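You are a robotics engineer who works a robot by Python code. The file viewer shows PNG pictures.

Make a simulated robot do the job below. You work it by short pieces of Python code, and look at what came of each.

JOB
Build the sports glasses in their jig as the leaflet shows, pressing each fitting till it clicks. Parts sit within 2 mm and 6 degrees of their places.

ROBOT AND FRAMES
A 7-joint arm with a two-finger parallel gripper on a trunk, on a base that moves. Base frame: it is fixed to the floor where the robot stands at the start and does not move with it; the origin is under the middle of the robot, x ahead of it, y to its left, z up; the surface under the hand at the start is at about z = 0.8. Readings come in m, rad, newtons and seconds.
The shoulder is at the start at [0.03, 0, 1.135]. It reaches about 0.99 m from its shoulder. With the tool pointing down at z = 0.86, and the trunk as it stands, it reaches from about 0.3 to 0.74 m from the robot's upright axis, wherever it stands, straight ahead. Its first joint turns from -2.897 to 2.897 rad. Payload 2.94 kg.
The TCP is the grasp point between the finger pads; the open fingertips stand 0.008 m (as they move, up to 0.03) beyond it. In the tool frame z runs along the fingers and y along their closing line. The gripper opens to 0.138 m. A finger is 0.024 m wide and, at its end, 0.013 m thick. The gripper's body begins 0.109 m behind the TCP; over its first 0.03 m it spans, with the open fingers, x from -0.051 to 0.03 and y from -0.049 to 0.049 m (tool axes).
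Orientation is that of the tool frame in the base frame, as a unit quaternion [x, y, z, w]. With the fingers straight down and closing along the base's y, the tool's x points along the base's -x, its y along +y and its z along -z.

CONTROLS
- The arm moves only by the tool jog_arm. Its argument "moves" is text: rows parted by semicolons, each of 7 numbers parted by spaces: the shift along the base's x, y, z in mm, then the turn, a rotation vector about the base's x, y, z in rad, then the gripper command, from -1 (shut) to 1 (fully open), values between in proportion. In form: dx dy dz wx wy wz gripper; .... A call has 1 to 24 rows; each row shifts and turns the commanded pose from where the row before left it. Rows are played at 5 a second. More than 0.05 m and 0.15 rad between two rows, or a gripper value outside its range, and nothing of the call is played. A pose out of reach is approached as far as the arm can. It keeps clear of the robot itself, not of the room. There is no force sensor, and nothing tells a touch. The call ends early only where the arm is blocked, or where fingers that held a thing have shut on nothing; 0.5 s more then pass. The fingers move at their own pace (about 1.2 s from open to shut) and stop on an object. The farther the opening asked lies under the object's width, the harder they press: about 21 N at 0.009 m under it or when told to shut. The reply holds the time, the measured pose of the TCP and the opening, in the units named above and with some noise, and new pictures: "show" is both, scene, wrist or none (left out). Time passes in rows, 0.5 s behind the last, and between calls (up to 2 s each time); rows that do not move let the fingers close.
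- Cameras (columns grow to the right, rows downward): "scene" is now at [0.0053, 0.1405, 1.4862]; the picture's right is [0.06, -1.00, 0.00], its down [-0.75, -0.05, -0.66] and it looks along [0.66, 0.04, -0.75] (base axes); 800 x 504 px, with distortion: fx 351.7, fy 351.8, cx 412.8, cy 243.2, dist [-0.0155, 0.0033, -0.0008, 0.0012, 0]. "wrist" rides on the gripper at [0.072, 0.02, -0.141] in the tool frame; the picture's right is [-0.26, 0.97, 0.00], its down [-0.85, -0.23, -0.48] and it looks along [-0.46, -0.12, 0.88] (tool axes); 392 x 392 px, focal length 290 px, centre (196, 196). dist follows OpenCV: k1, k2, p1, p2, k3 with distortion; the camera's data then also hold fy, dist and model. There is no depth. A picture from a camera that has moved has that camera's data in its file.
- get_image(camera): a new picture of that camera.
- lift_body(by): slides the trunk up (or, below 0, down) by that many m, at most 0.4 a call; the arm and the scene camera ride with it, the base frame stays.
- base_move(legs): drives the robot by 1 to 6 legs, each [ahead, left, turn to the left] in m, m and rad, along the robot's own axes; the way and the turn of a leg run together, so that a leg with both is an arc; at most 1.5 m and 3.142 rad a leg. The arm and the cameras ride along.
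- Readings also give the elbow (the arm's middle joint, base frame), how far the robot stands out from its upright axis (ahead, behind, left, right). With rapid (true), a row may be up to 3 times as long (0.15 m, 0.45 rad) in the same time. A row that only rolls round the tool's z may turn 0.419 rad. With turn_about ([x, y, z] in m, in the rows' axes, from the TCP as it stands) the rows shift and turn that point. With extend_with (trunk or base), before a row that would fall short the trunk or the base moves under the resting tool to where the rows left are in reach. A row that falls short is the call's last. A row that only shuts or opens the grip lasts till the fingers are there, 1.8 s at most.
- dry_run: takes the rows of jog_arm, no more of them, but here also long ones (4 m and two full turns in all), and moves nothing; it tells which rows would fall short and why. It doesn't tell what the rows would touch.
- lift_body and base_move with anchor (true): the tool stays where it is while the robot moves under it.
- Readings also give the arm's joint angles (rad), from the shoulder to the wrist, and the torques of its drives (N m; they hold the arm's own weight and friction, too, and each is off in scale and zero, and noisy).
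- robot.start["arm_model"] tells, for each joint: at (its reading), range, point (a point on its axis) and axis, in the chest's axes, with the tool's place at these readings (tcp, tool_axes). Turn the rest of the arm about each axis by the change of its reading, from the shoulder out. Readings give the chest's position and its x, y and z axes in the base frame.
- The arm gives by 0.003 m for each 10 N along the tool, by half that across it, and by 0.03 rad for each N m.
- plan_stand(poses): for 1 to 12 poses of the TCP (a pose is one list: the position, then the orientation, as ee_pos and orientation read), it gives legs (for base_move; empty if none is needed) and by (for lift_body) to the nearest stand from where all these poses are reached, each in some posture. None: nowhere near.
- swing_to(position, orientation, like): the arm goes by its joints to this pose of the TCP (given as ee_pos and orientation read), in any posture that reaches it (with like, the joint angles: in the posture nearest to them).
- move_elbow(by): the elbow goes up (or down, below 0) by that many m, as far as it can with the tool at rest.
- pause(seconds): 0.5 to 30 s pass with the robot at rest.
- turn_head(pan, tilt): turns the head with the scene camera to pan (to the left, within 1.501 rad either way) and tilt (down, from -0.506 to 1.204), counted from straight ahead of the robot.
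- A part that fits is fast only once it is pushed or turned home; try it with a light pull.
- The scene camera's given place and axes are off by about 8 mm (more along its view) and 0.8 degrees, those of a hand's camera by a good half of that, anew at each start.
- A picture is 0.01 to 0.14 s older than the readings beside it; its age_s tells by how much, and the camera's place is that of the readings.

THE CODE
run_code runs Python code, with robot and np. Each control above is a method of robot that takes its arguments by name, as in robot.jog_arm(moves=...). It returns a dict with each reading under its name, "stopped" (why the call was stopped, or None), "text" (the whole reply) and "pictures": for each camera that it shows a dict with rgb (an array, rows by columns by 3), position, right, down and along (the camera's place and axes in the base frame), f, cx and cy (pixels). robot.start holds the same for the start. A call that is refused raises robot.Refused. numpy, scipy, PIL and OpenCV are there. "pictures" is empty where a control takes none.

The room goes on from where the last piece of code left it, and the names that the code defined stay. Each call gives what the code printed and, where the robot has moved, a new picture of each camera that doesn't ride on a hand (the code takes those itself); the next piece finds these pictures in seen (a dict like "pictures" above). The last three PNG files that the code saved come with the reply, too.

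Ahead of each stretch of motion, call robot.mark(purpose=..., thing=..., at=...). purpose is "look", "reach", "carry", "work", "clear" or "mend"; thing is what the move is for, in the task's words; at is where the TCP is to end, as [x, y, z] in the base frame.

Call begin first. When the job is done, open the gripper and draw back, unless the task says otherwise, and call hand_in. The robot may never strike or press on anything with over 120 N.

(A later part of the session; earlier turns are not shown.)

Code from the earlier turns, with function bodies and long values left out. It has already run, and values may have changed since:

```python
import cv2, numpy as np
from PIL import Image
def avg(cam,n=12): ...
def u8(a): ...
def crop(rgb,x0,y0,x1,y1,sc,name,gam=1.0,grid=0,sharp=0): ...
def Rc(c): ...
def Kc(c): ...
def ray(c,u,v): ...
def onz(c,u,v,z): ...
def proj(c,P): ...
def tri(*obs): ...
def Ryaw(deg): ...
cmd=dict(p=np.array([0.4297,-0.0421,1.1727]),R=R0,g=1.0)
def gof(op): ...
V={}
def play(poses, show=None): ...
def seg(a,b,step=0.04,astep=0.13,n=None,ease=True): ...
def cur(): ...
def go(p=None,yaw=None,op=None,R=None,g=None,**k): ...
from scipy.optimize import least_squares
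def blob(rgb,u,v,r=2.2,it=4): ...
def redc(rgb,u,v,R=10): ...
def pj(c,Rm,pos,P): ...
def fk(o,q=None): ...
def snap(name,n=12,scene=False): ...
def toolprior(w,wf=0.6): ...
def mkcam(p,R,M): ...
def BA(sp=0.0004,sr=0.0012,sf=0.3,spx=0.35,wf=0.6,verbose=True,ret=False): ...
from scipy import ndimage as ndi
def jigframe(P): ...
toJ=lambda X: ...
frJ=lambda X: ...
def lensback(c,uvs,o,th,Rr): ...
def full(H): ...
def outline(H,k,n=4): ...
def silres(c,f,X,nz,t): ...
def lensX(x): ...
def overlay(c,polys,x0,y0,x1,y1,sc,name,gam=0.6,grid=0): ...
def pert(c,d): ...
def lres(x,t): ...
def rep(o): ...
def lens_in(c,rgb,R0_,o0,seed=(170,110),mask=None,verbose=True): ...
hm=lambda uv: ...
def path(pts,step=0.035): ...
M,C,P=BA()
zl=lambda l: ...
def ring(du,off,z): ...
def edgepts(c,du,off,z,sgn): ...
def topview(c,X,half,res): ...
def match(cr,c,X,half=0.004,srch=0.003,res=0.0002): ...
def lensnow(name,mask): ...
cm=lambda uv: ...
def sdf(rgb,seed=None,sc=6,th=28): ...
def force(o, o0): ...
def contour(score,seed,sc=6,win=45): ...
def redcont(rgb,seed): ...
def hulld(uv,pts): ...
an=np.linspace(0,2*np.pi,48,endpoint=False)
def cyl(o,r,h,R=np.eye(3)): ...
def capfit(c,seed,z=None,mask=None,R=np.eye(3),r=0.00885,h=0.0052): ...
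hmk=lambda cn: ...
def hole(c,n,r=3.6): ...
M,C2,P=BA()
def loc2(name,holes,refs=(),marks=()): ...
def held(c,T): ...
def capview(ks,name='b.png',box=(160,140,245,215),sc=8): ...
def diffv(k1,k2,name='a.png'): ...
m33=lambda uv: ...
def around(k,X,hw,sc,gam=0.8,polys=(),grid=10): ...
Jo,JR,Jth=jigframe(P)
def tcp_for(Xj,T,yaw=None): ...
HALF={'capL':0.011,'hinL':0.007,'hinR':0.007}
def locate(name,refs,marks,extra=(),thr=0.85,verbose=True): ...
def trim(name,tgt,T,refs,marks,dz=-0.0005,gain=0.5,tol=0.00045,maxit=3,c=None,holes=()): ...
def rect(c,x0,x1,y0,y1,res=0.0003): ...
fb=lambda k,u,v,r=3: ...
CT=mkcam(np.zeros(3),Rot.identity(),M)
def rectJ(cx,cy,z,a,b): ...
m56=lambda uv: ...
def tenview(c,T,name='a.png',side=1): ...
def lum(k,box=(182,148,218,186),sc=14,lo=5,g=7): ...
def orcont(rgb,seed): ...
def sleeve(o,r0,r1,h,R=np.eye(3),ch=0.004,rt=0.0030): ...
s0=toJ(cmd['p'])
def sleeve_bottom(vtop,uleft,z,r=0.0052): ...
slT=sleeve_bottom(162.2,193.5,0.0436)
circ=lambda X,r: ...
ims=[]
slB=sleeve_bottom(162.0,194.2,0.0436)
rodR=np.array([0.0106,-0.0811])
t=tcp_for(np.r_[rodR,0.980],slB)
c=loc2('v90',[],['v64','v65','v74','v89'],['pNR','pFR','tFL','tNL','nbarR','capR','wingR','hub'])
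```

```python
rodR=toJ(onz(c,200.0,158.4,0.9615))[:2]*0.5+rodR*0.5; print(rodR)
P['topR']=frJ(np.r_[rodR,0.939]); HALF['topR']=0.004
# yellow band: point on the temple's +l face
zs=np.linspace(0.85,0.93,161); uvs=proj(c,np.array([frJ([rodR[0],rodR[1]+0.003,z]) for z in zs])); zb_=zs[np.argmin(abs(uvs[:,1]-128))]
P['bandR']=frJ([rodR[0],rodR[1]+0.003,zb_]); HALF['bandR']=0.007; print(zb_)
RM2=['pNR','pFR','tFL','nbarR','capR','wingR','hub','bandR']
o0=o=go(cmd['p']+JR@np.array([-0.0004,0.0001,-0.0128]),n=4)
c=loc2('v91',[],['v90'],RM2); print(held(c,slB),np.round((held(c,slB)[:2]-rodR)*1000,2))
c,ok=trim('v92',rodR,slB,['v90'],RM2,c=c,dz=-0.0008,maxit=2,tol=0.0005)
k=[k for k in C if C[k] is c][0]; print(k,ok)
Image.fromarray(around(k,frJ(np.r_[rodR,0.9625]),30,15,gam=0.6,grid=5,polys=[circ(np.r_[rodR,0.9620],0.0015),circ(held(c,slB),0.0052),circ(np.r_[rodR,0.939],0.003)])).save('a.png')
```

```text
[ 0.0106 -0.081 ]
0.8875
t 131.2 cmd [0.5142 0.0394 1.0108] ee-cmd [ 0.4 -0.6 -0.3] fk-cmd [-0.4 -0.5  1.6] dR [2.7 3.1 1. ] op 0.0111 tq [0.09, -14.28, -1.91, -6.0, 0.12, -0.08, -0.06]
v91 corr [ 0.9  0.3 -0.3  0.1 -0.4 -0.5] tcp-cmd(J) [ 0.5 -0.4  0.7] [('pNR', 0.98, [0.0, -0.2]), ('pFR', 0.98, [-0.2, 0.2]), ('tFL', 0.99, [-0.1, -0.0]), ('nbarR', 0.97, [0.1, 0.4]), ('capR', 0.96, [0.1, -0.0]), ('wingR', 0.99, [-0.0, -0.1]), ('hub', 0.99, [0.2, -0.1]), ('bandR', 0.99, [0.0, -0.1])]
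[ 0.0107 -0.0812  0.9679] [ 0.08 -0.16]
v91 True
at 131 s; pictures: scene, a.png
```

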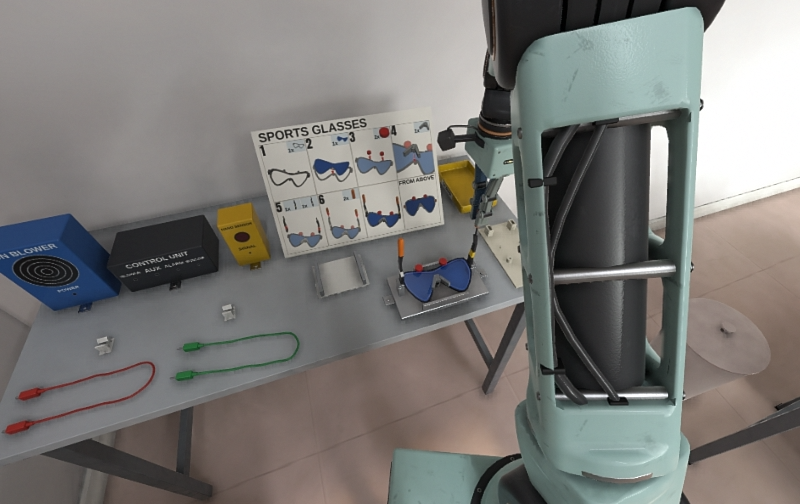

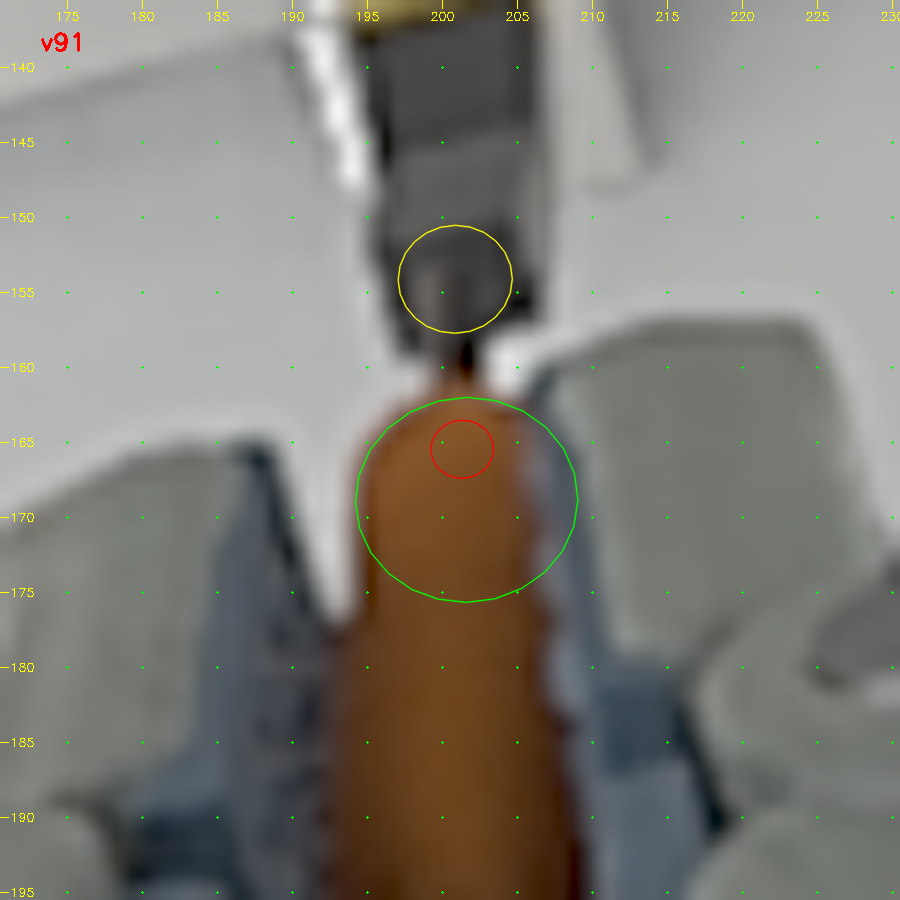

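```python
RJ=['pNR','pFR','tFL','nbarR']
o=go(cmd['p']+[0,0,-0.0095],n=4)
c=loc2('v93',[],['v91','v90'],RJ); f=force(o,o0); dz=toJ(c['tp'])[2]-cmd['p'][2]; print(held(c,slB),f,dz)
if f[2]<3 and dz<0.0018:
    robot.mark(purpose='work',thing='second orange ear tip',at=[float(x) for x in frJ([0.0100,-0.0808,0.982])])
    o=go(np.r_[cmd['p'][:2],0.9865],n=5)
    c=loc2('v94',[],['v93','v91'],RJ); f=force(o,o0); dz=toJ(c['tp'])[2]-cmd['p'][2]; print(held(c,slB),f,dz)
    diffv('v91','v94')
else: diffv('v91','v93')
```

```text
t 132.3 cmd [0.5142 0.0394 1.0013] ee-cmd [ 0.6 -0.3  1.1] fk-cmd [ 0.4 -0.8  2.3] dR [3.  0.6 0.2] op 0.0111 tq [-0.09, -14.0, -1.61, -5.68, 0.17, -0.12, -0.08]
v93 corr [-0.   0.3 -0.2  0.3  0.1 -0.8] tcp-cmd(J) [0.4 0.  1.6] [('pNR', 0.99, [0.2, -0.0]), ('pFR', 0.97, [0.3, 0.3]), ('tFL', 0.98, [-0.3, -0.0]), ('nbarR', 0.95, [-0.2, -0.4])]
[ 0.0106 -0.0808  0.9593] [-0.  -0.4  0.8] 0.0016177991323158558
t 133.6 cmd [0.5142 0.0394 0.9865] ee-cmd [ 0.1 -0.9  0.1] fk-cmd [-0.6 -0.4  1.5] dR [ 2.9  2.5 -2.3] op 0.0111 tq [0.49, -14.75, -2.03, -5.96, 0.16, -0.1, -0.12]
v94 corr [ 0.2  1.2 -0.3  0.7 -0.2  0.6] tcp-cmd(J) [0.1 1.  0.8] [('pNR', 0.97, [0.3, 0.1]), ('pFR', 0.97, [-0.4, -0.3]), ('tFL', 1.0, [0.1, -0.0]), ('nbarR', 0.94, [0.0, -0.0])]
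[ 0.0102 -0.0798  0.9437] [ 0.6  0.2 -1. ] 0.0007788559283355978
at 134 s; pictures: scene, a.png
```

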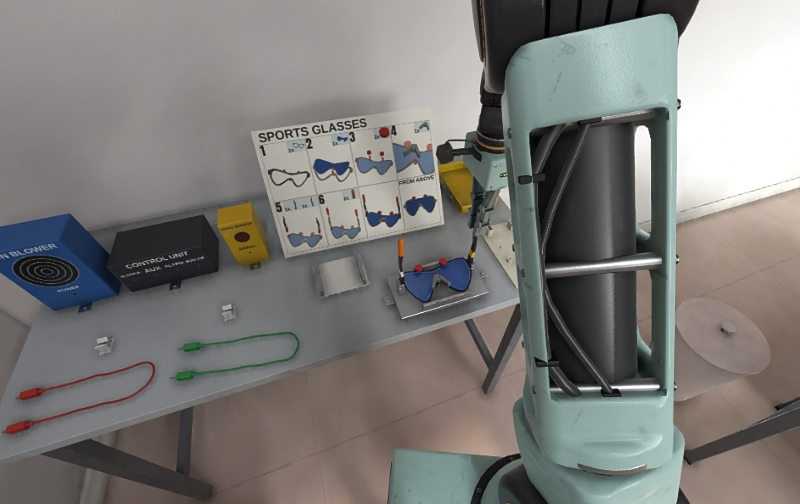

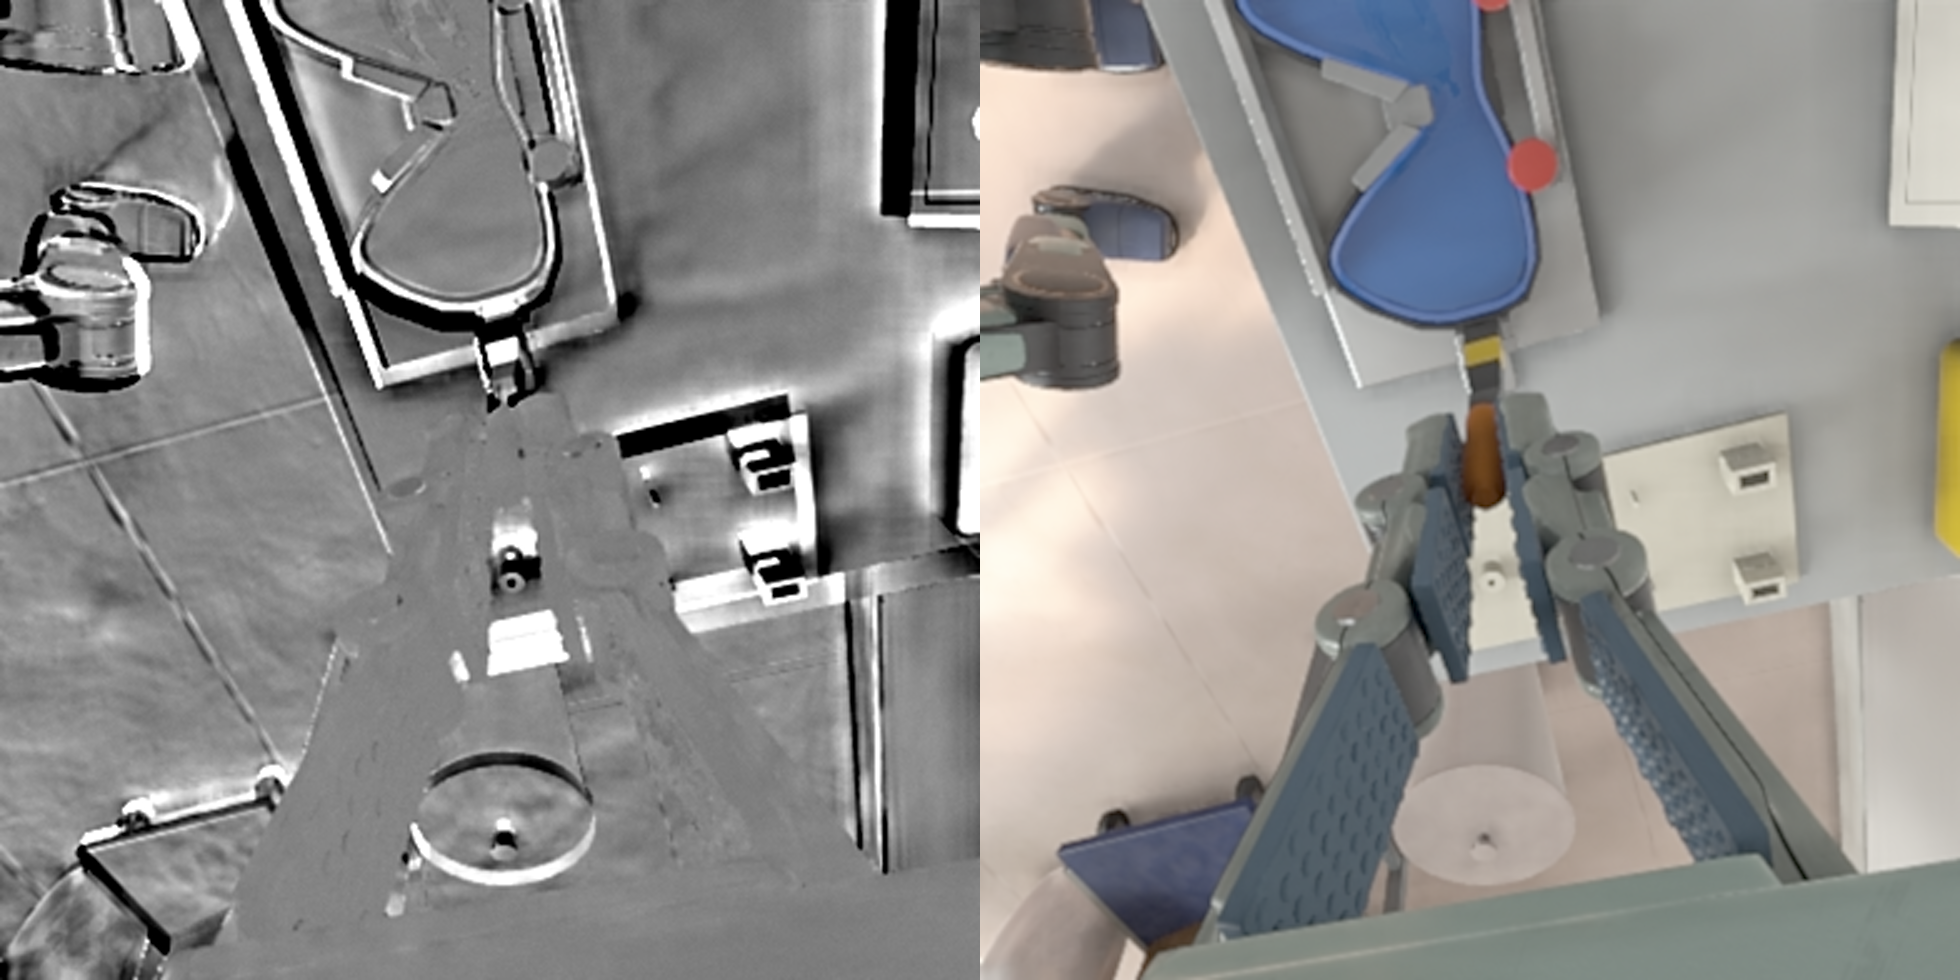

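```python
pj=toJ(cmd['p']); 
o=go(frJ([pj[0],pj[1]-0.0003,0.9750]),n=7)
c=loc2('v95',[],['v94','v93'],RJ); print(held(c,slB),force(o,o0),toJ(c['tp']),toJ(np.array(o['ee_pos'])))
diffv('v94','v95')
```

```text
t 135.4 cmd [0.5143 0.0392 0.975 ] ee-cmd [ 0.4 -2.   6.8] fk-cmd [ 1.4 -1.4  4.8] dR [ 1.5 -2.4 -1.2] op 0.0111 tq [-0.65, -8.65, -0.03, -1.88, 0.24, 0.09, -0.04]
Traceback (most recent call last):
  File "code35", line 5, in loc2
    return locate(name,refs,marks,extra=[(n,hole(c,n)) for n in holes])
  File "code58", line 8, in locate
    best=max([match(C[r],c,X,half=HALF.get(n,0.004)) for r in refs],key=lambda t:t[1])
              ~~~~~^^^^^^^^^^^^^^^^^^^^^^^^^^^^^^^^^
  File "code18", line 8, in match
    a=topview(cr,X,half,res); b=topview(c,X,half+srch,res)
  File "code18", line 4, in topview
    Q=X+U.reshape(-1,1)*JR[:,0]+L.reshape(-1,1)*JR[:,1]; uv=pj(c,Rc(c),c['position'],Q)
                                                            ~~^^^^^^^^^^^^^^^^^^^^^^^^^
TypeError: 'numpy.ndarray' object is not callable
at 135 s; pictures: scene
```

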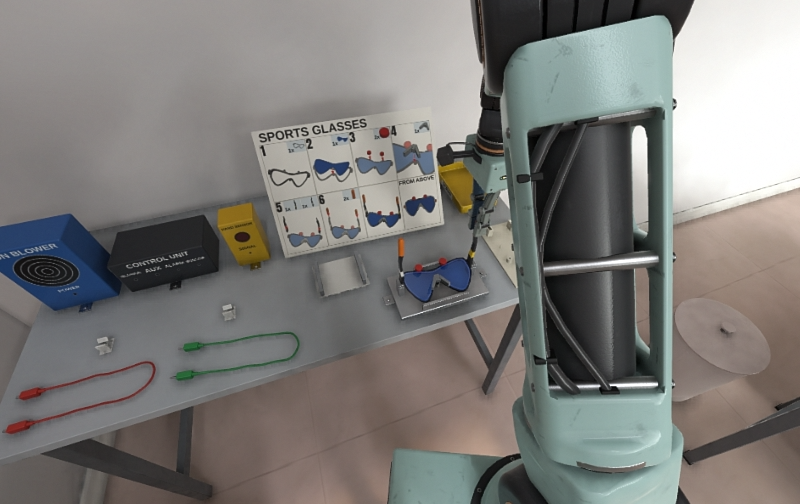

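```python
def pj(c,R,p,Q):
    q=(np.atleast_2d(Q)-p)@R; K=Kc(c); return (q/q[:,2:3])@K.T[:,:2]
c=locate('v95',['v94','v93'],RJ); print(held(c,slB),force(o,o0),toJ(c['tp']),toJ(np.array(o['ee_pos'])))
diffv('v94','v95')
```

```text
v95 corr [ 0.1  1.3  1.3  0.5 -0.7  0.1] tcp-cmd(J) [ 1.  -0.6  7.1] [('pNR', 0.99, [-0.1, -0.0]), ('pFR', 0.98, [0.2, 0.1]), ('tFL', 0.99, [0.4, 0.0]), ('nbarR', 0.98, [-0.4, -0.1])]
[ 0.0114 -0.0819  0.9385] [ 0.4 -1.6 12.6] [ 0.0109 -0.0818  0.9821] [ 0.0095 -0.083   0.9818]
at 135 s; pictures: a.png
```

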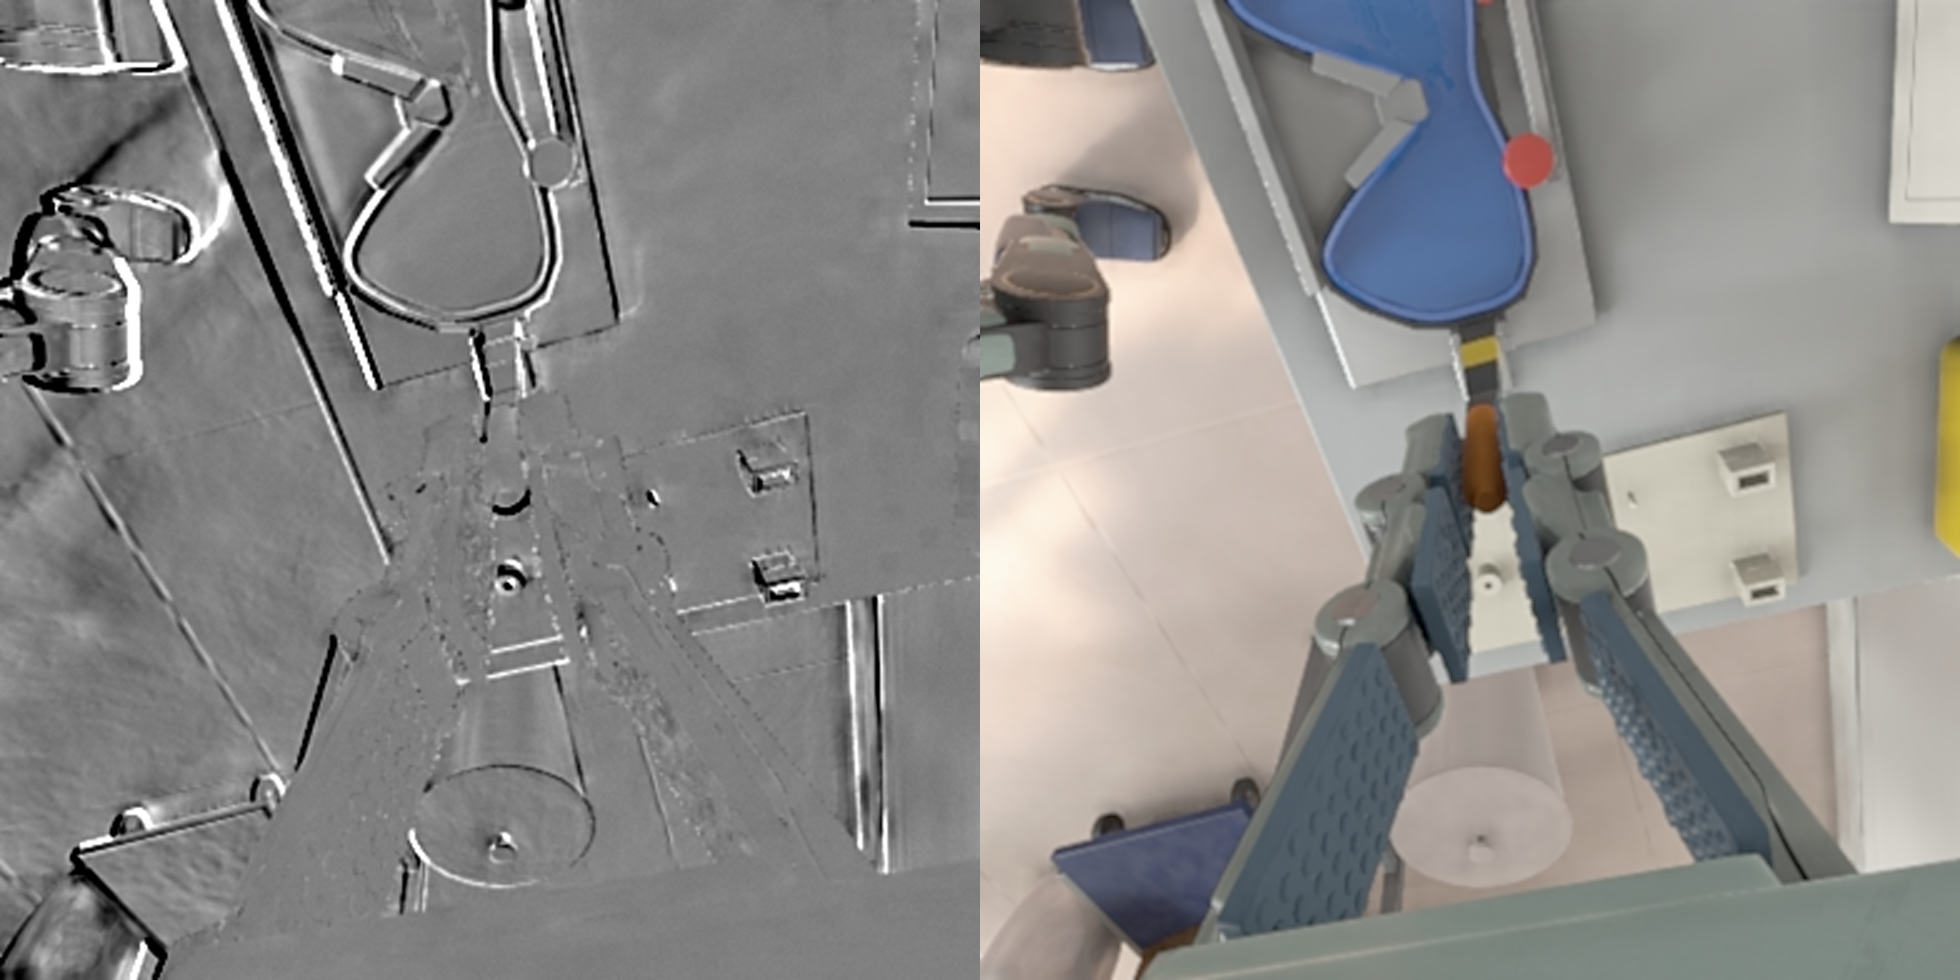

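```python
qj=toJ(cmd['p'])
robot.mark(purpose='work',thing='second orange ear tip (light pull)',at=[float(x) for x in frJ([qj[0],qj[1],0.9848])])
o=go(frJ([qj[0],qj[1],0.9848]),n=4)
c=loc2('v96',[],['v94','v95'],RJ); print(held(c,slB),force(o,o0),toJ(c['tp']),toJ(np.array(o['ee_pos'])))
diffv('v95','v96')
def pixshift(k1,k2,uv,h=7):
    a=V[k1]['rgb'].mean(2).astype(np.float32); b=V[k2]['rgb'].mean(2).astype(np.float32)
    g=np.arange(-h,h+1); U,W=np.meshgrid(g,g)
    A=ndi.map_coordinates(a,[W+uv[1],U+uv[0]],order=3); A=(A-A.mean())/A.std()
    def r(x):
        B=ndi.map_coordinates(b,[W+uv[1]+x[1],U+uv[0]+x[0]],order=3,output=float); return ((B-B.mean())/B.std()-A).ravel()
    return least_squares(r,[0.01,0.01],diff_step=None).x
for n in ['capR','wingR','hub','bandR','pNR','pFR']:
    uv=proj(C['v95'],P[n])[0]; print(n,'seen',np.round(pixshift('v95','v96',uv,h=4 if n=='bandR' else 9),2),'if left behind',np.round(proj(C['v96'],P[n])[0]-uv,2))
```

```text
t 136.6 cmd [0.5143 0.0392 0.9848] ee-cmd [ 0.1 -0.2 -0. ] fk-cmd [ 0.1 -0.5  1. ] dR [ 2.1  2.7 -2.2] op 0.0111 tq [-0.84, -14.74, -2.04, -5.9, 0.08, 0.09, -0.05]
v96 corr [ 0.1  0.4  0.1  0.2 -0.2  0.2] tcp-cmd(J) [0.1 0.4 0.9] [('pNR', 0.99, [0.3, 0.3]), ('pFR', 0.98, [-0.0, 0.0]), ('tFL', 0.99, [0.0, -0.0]), ('nbarR', 0.96, [-0.2, -0.4])]
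[ 0.0103 -0.0808  0.9421] [ 0.6 -1.1 -1.3] [ 0.01   -0.0807  0.9857] [ 0.0099 -0.0813  0.9848]
capR seen [1.39 1.32] if left behind [1.74 0.69]
wingR seen [1.78 0.98] if left behind [2.72 0.56]
hub seen [1.9  1.12] if left behind [2.4  1.06]
bandR seen [-0.07  0.93] if left behind [ 1.87 -0.41]
pNR seen [ 2.06 -0.8 ] if left behind [ 2.32 -0.47]
pFR seen [ 1.36 -0.21] if left behind [ 1.34 -0.09]
at 137 s; pictures: scene, a.png
```

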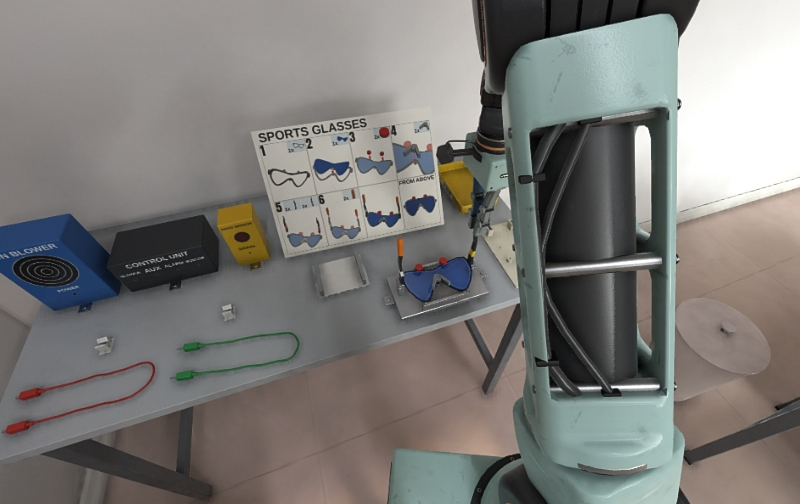

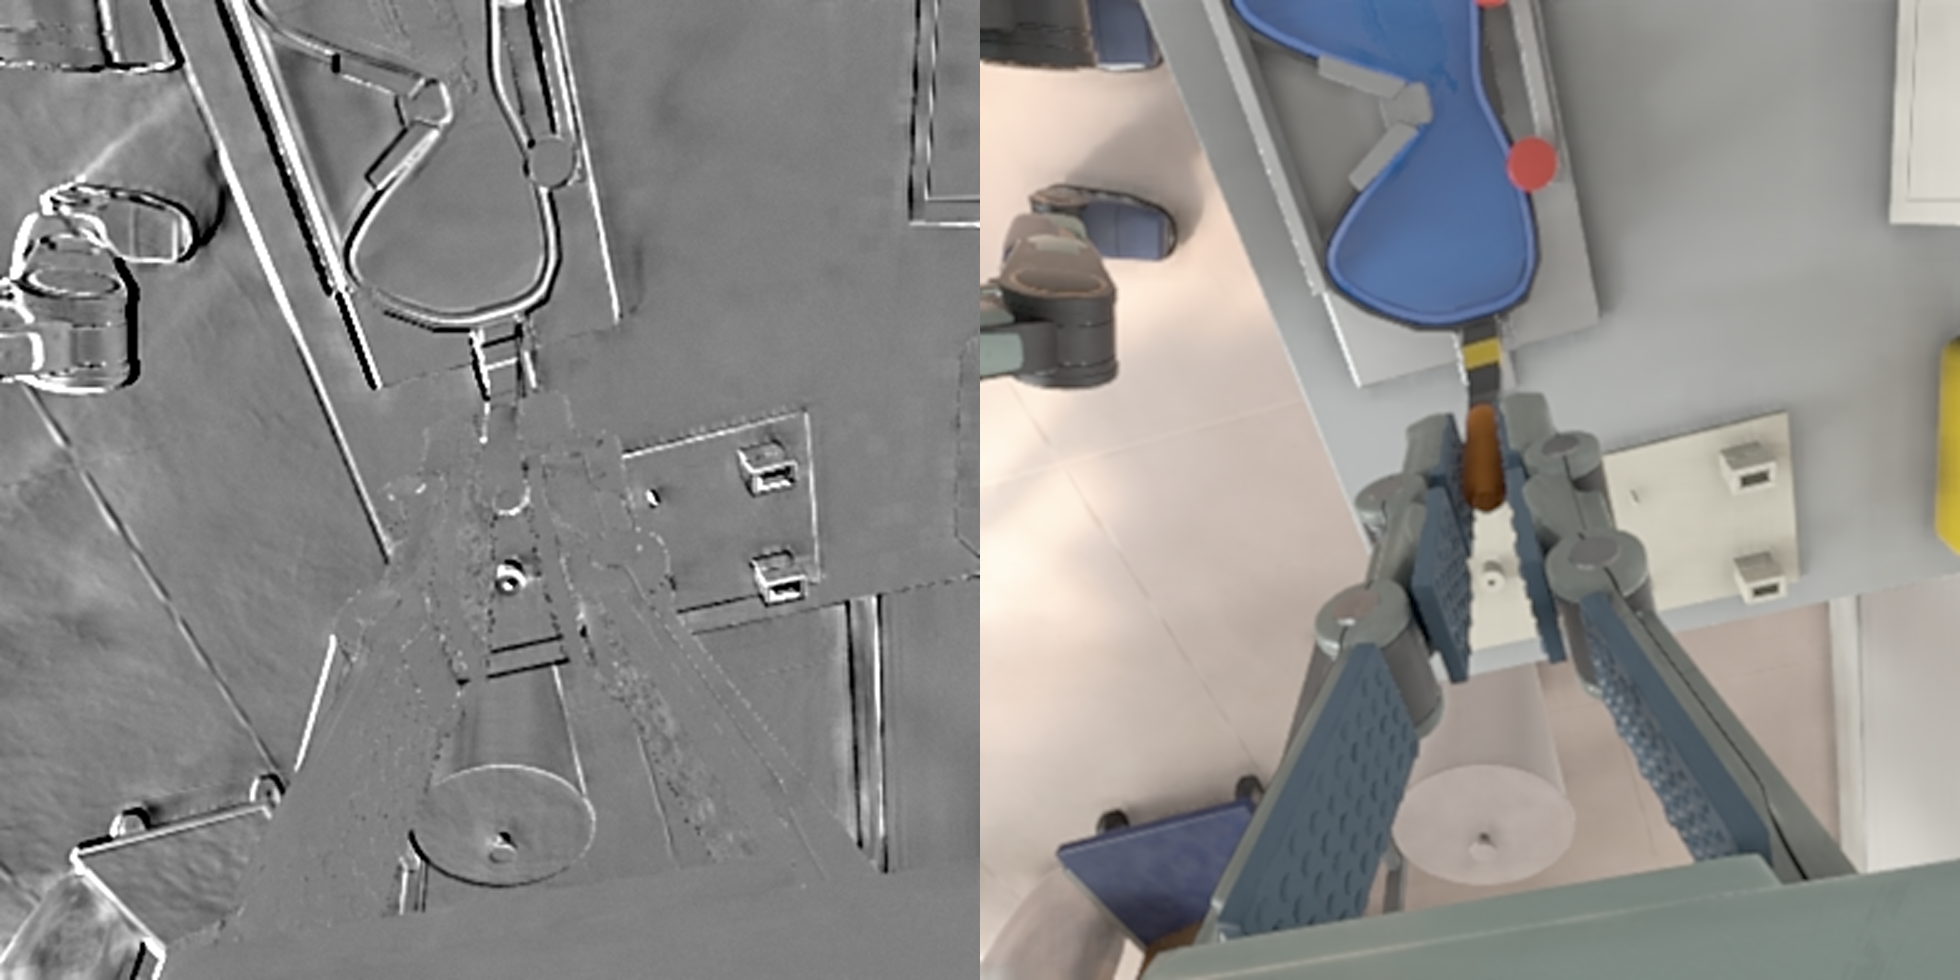

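```python
s_up=avg('scene',24)
robot.mark(purpose='clear',thing='second orange ear tip',at=[float(x) for x in frJ([0.0,-0.06,1.10])])
o=go(frJ([qj[0]+0.0002,qj[1],0.9808]),n=3)
c=loc2('v97',[],['v94','v95'],RJ); print(held(c,slB),force(o,o0),toJ(c['tp']),toJ(np.array(o['ee_pos'])))
s_dn=avg('scene',24)
V['s_up']=s_up; V['s_dn']=s_dn
for n,uv in dict(capL=(419,268),capR=(443,262),lensR=(463,286),lensL=(420,298),bandR=(471,253),tipL=(401,246),jigNL=(402,318),jigNR=(487,301),tabL=(389,301)).items():
    print(n,np.round(pixshift('s_dn','s_up',uv,h=5),2))
for n in ['capR','wingR','hub','bandR','pNR','pFR']:
    uv=proj(C['v96'],P[n])[0]; print(n,'seen',np.round(pixshift('v96','v97',uv,h=4 if n=='bandR' else 9),2),'if left behind',np.round(proj(C['v97'],P[n])[0]-uv,2))
diffv('v96','v97')
```

```text
t 137.8 cmd [0.5145 0.0392 0.9808] ee-cmd [ 1.6 -0.7  1.7] fk-cmd [ 0.8 -0.   1.7] dR [ 1.9  4.1 -0.9] op 0.0111 tq [0.33, -13.45, -1.85, -5.78, 0.23, -0.19, -0.07]
v97 corr [-0.2  0.6  0.   0.4  0.2  0.2] tcp-cmd(J) [0.8 0.2 1.5] [('pNR', 0.99, [0.2, 0.1]), ('pFR', 0.98, [0.0, 0.0]), ('tFL', 0.99, [0.0, -0.1]), ('nbarR', 0.98, [-0.3, -0.2])]
[ 0.0111 -0.0809  0.9387] [-0.6  0.5  2. ] [ 0.011  -0.0809  0.9823] [ 0.0113 -0.0824  0.9825]
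capL [ 0.08 -0.48]
capR [ 0.13 -0.76]
lensR [ 0.31 -0.78]
lensL [-0.01 -0.6 ]
bandR [ 0.35 -0.92]
tipL [-0.61 -0.47]
jigNL [-0.    0.02]
jigNR [ 0.15 -0.02]
tabL [-0.01  0.  ]
capR seen [-0.61 -0.14] if left behind [-0.36  0.45]
wingR seen [-0.78 -0.02] if left behind [-1.13  0.45]
hub seen [-0.58 -0.04] if left behind [-0.84  0.14]
bandR seen [-0.55  0.  ] if left behind [-0.84  1.35]
pNR seen [-0.77  1.21] if left behind [-0.9   1.03]
pFR seen [-0.12  1.21] if left behind [-0.04  1.01]
at 138 s; pictures: scene, a.png
```

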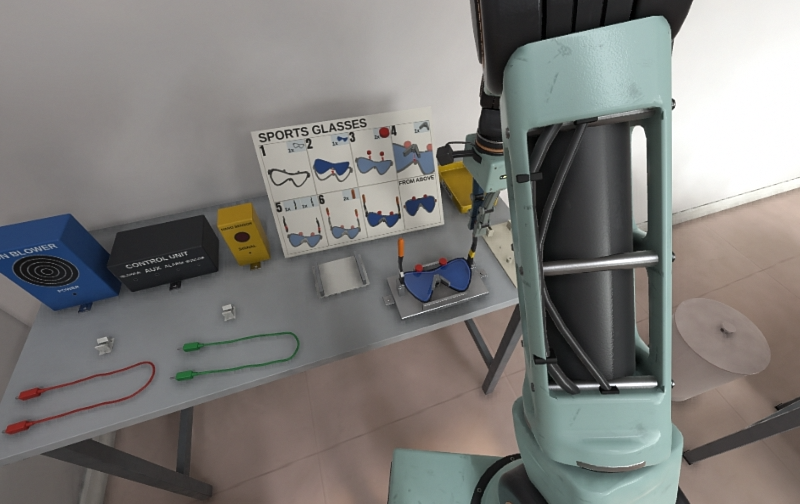

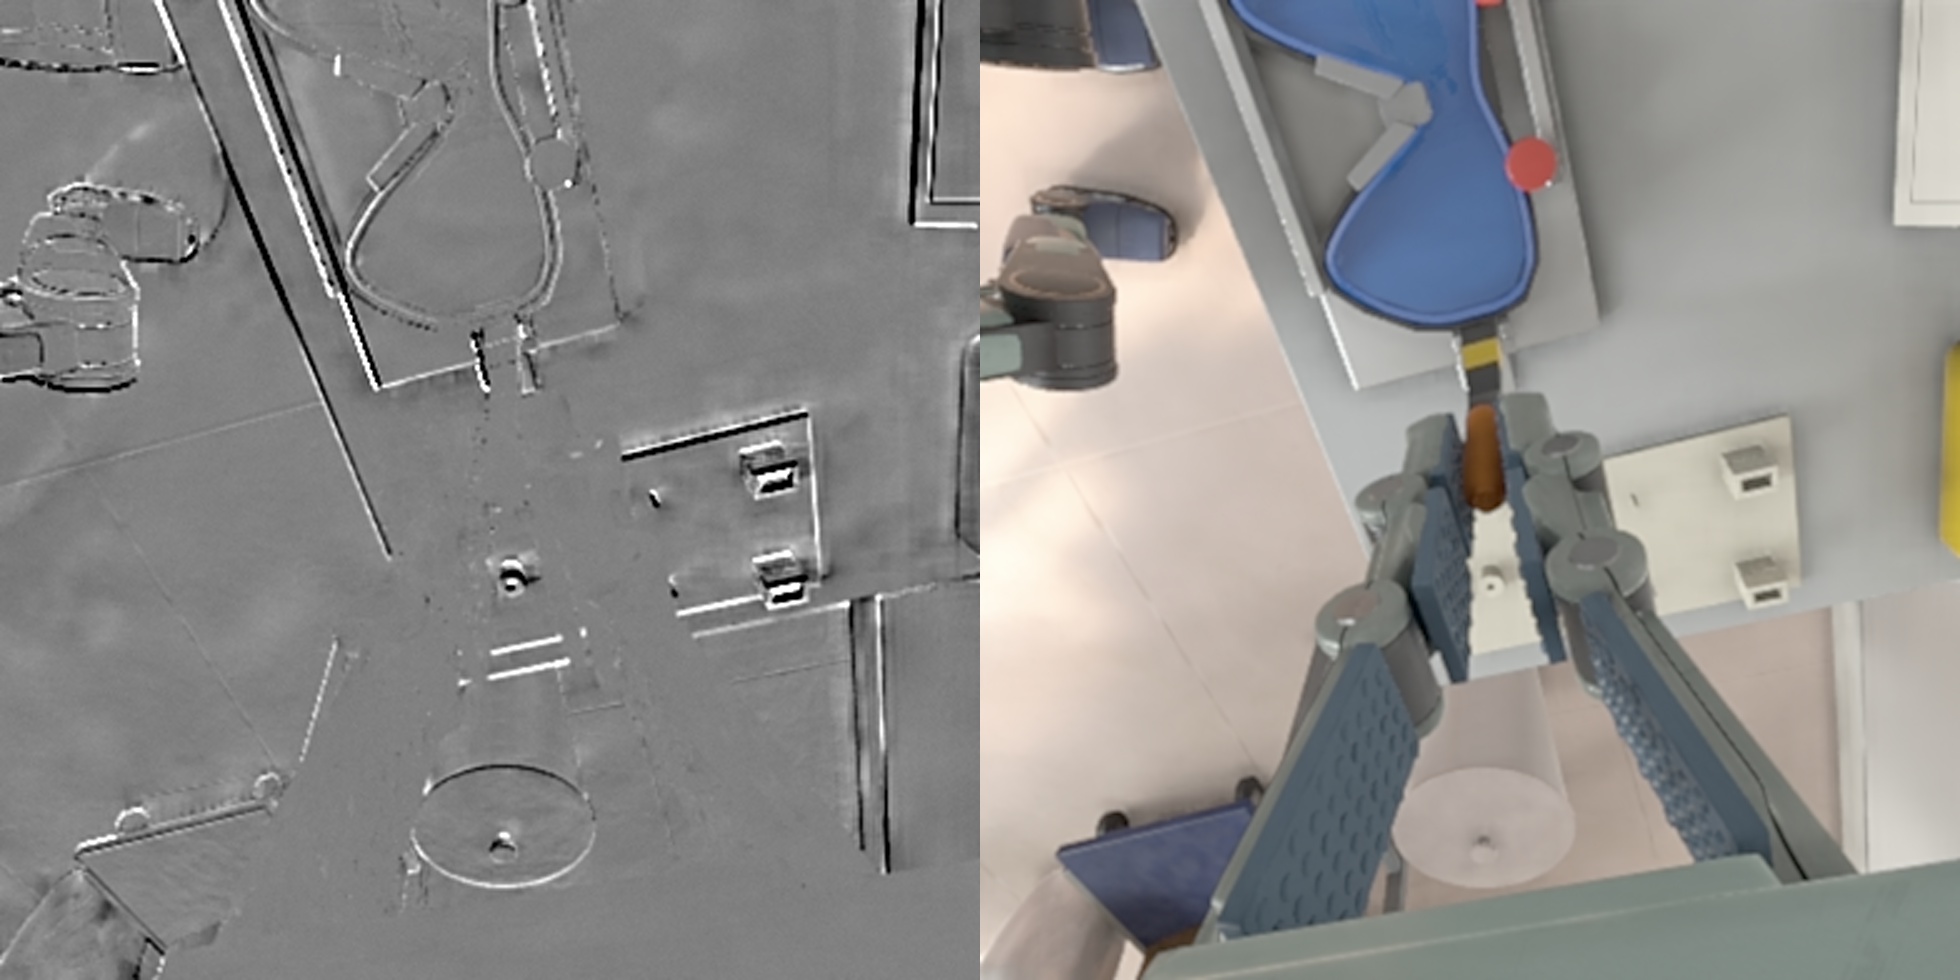

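```python
a=cur(); b=(a[0],a[1],gof(0.028))
m1=(frJ([0.0104,-0.0810,1.028]),a[1],gof(0.036)); m2=(frJ([0.0,-0.06,1.10]),a[1],gof(0.085))
o=play([b]+seg(b,m1,n=3)+seg(m1,m2,n=3))
c=loc2('v98',[],['v90','v89','v74'],['pNR','pFR','tFL','tNL','nbarR','pNL','pFL'])
s_end=avg('scene',24); V['s_end']=s_end
crop(V['v98']['rgb'],0,0,392,392,2.5,'a.png',gam=0.8)
crop(V['v98']['rgb'],90,0,280,190,5.5,'b.png',gam=0.7)
crop(s_end['rgb'],250,95,540,335,5,'c.png',gam=0.8)
```

```text
t 140.0 cmd [0.4968 0.0545 1.1   ] ee-cmd [ 0.3 -3.1  2.7] fk-cmd [ 0.3 -1.7  4.6] dR [ 2.8 -1.8 -0.6] op 0.0846 tq [0.49, -12.03, -1.32, -7.11, 0.2, 0.06, -0.14]
v98 corr [-0.2  0.3 -0.4  0.5  0.6 -0.6] tcp-cmd(J) [-0.8 -1.4  3.6] [('pNR', 0.98, [-0.0, -0.2]), ('pFR', 0.97, [-0.2, -0.1]), ('tFL', 0.99, [-0.2, 0.0]), ('tNL', 0.98, [-0.1, 0.1]), ('nbarR', 0.85, [1.2, -0.0])]
at 140 s; pictures: scene, a.png, b.png, c.png
```

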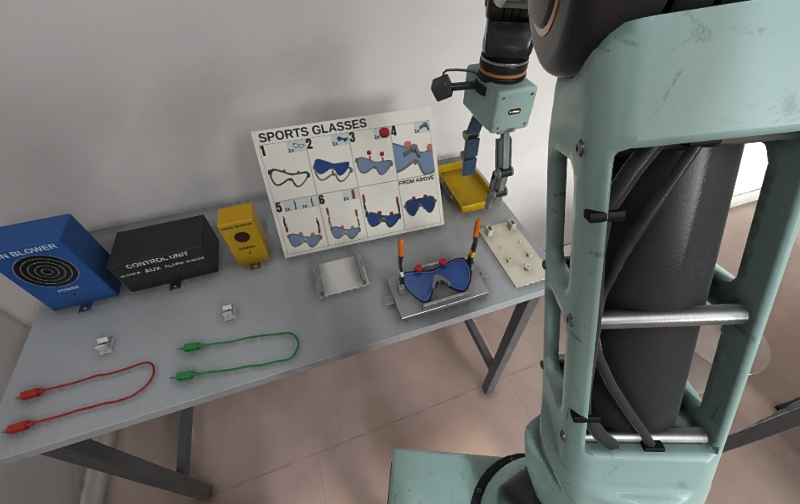

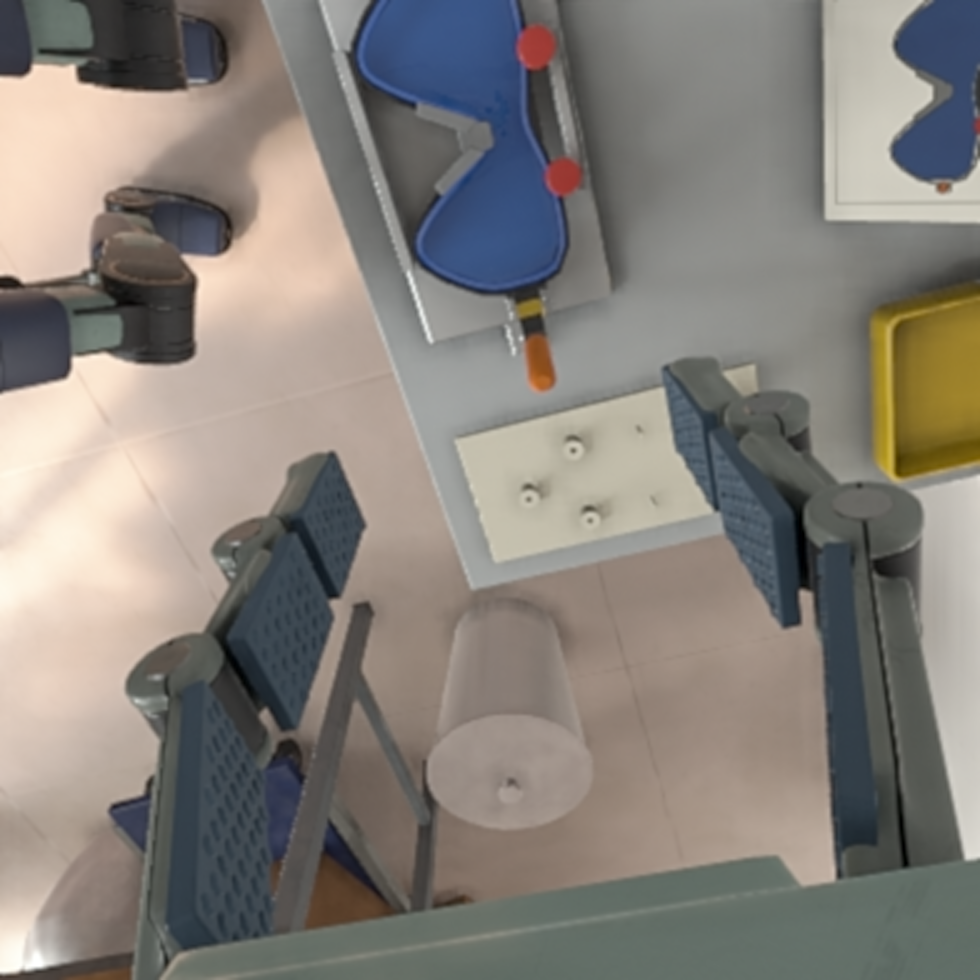

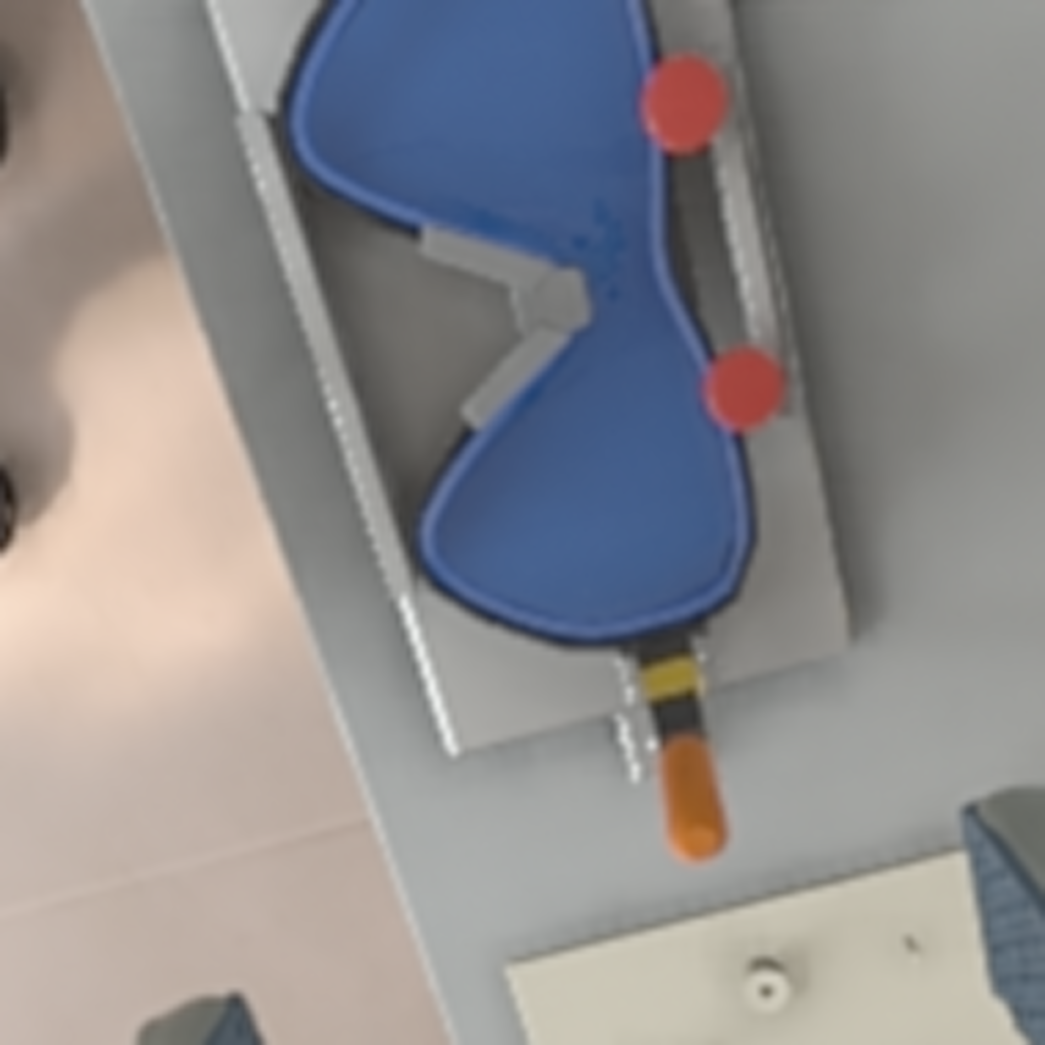

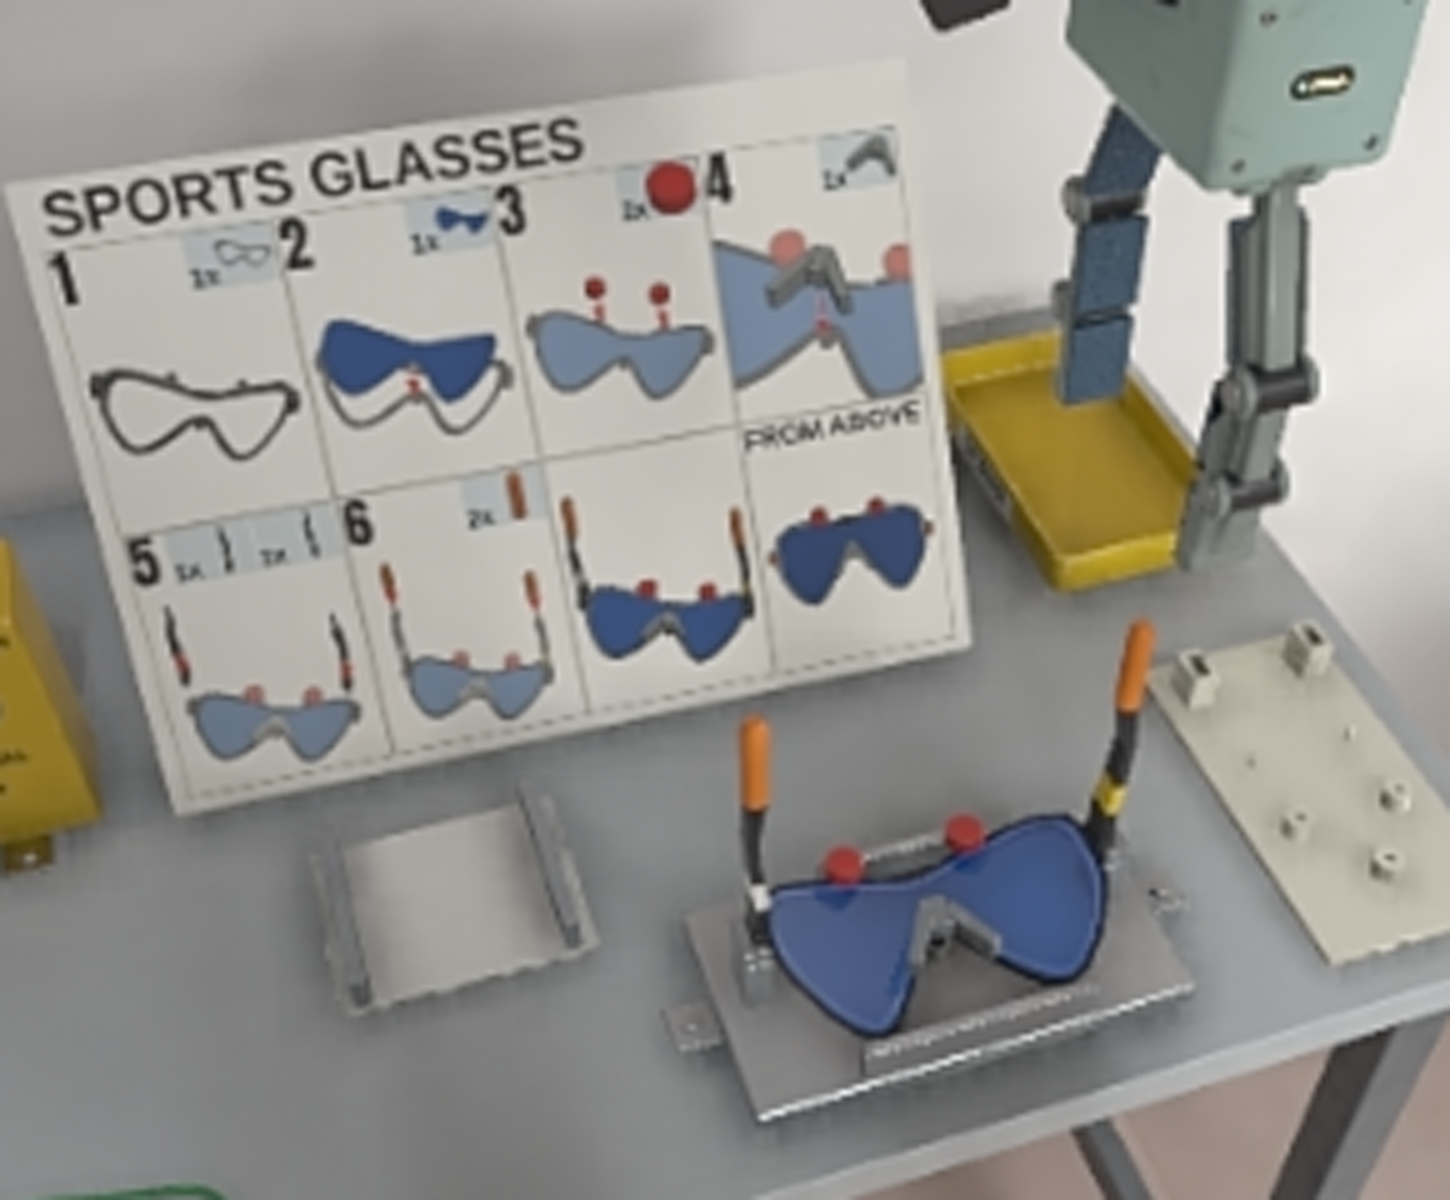

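```python
c=C['v98']
for n in ['capR','capL','wingR','hub','bandR']:
    if n not in P: continue
    best=max([match(C[r],c,P[n],half=HALF.get(n,0.004)) for r in ['v64','v65','v90']],key=lambda t:t[1])
    print(n,round(float(best[1]),2),np.round((toJ(onz(c,best[0][0],best[0][1],P[n][2]))-toJ(P[n]))*1000,1))
# scene: relative to the jig, compare with the start picture (frame only) by drawing both
s0=robot.start['pictures']['scene']
def tv(s,z=0.826):
    g=np.arange(-0.07,0.07,0.00025)[::-1]; h=np.arange(-0.12,0.12,0.00025)[::-1]; U,L=np.meshgrid(g,h,indexing='ij')
    Q=frJ([0,0,z])+U.reshape(-1,1)*JR[:,0]+L.reshape(-1,1)*JR[:,1]; uv=proj(s,Q)
    return u8(np.dstack([ndi.map_coordinates(s['rgb'][...,i].astype(float),[uv[:,1],uv[:,0]],order=3).reshape(U.shape) for i in range(3)]))
Image.fromarray(np.vstack([tv(s0),tv(s_end)])).save('a.png')
```

```text
capR 0.93 [0.  0.3 0. ]
Traceback (most recent call last):
  File "code106", line 6, in <module>
    print(n,round(float(best[1]),2),np.round((toJ(onz(c,best[0][0],best[0][1],P[n][2]))-toJ(P[n]))*1000,1))
                                                        ~~~~~~~^^^
TypeError: 'NoneType' object is not subscriptable
at 140 s; pictures: none, as the robot has not moved
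```

```python
for n in ['capR','wingR','hub','bandR']:
    best=max([match(C[r],c,P[n],half=HALF.get(n,0.004)) for r in ['v64','v65','v90']],key=lambda t:t[1])
    if best[0] is not None: print(n,round(float(best[1]),2),np.round((toJ(onz(c,best[0][0],best[0][1],P[n][2]))-toJ(P[n]))*1000,1))
s0=robot.start['pictures']['scene']
def tv_(s,z=0.826):
    g=np.arange(-0.07,0.07,0.00025)[::-1]; h=np.arange(-0.13,0.13,0.00025)[::-1]; U,L=np.meshgrid(g,h,indexing='ij')
    Q=frJ([0,0,z])+U.reshape(-1,1)*JR[:,0]+L.reshape(-1,1)*JR[:,1]; uv=proj(s,Q)
    return u8(np.dstack([ndi.map_coordinates(s['rgb'][...,i].astype(float),[uv[:,1],uv[:,0]],order=3).reshape(U.shape) for i in range(3)]))
Image.fromarray(np.vstack([tv_(s0),tv_(s_end)])).save('a.png')
Image.fromarray(np.vstack([u8(s0['rgb']),u8(s_end['rgb'])])).save('b.png')
```

```text
capR 0.93 [0.  0.3 0. ]
wingR 0.98 [-0.4  0.5  0. ]
hub 0.97 [-0.2  0.   0. ]
bandR 0.92 [ 0.  -0.1  0. ]
at 140 s; pictures: a.png, b.png
```

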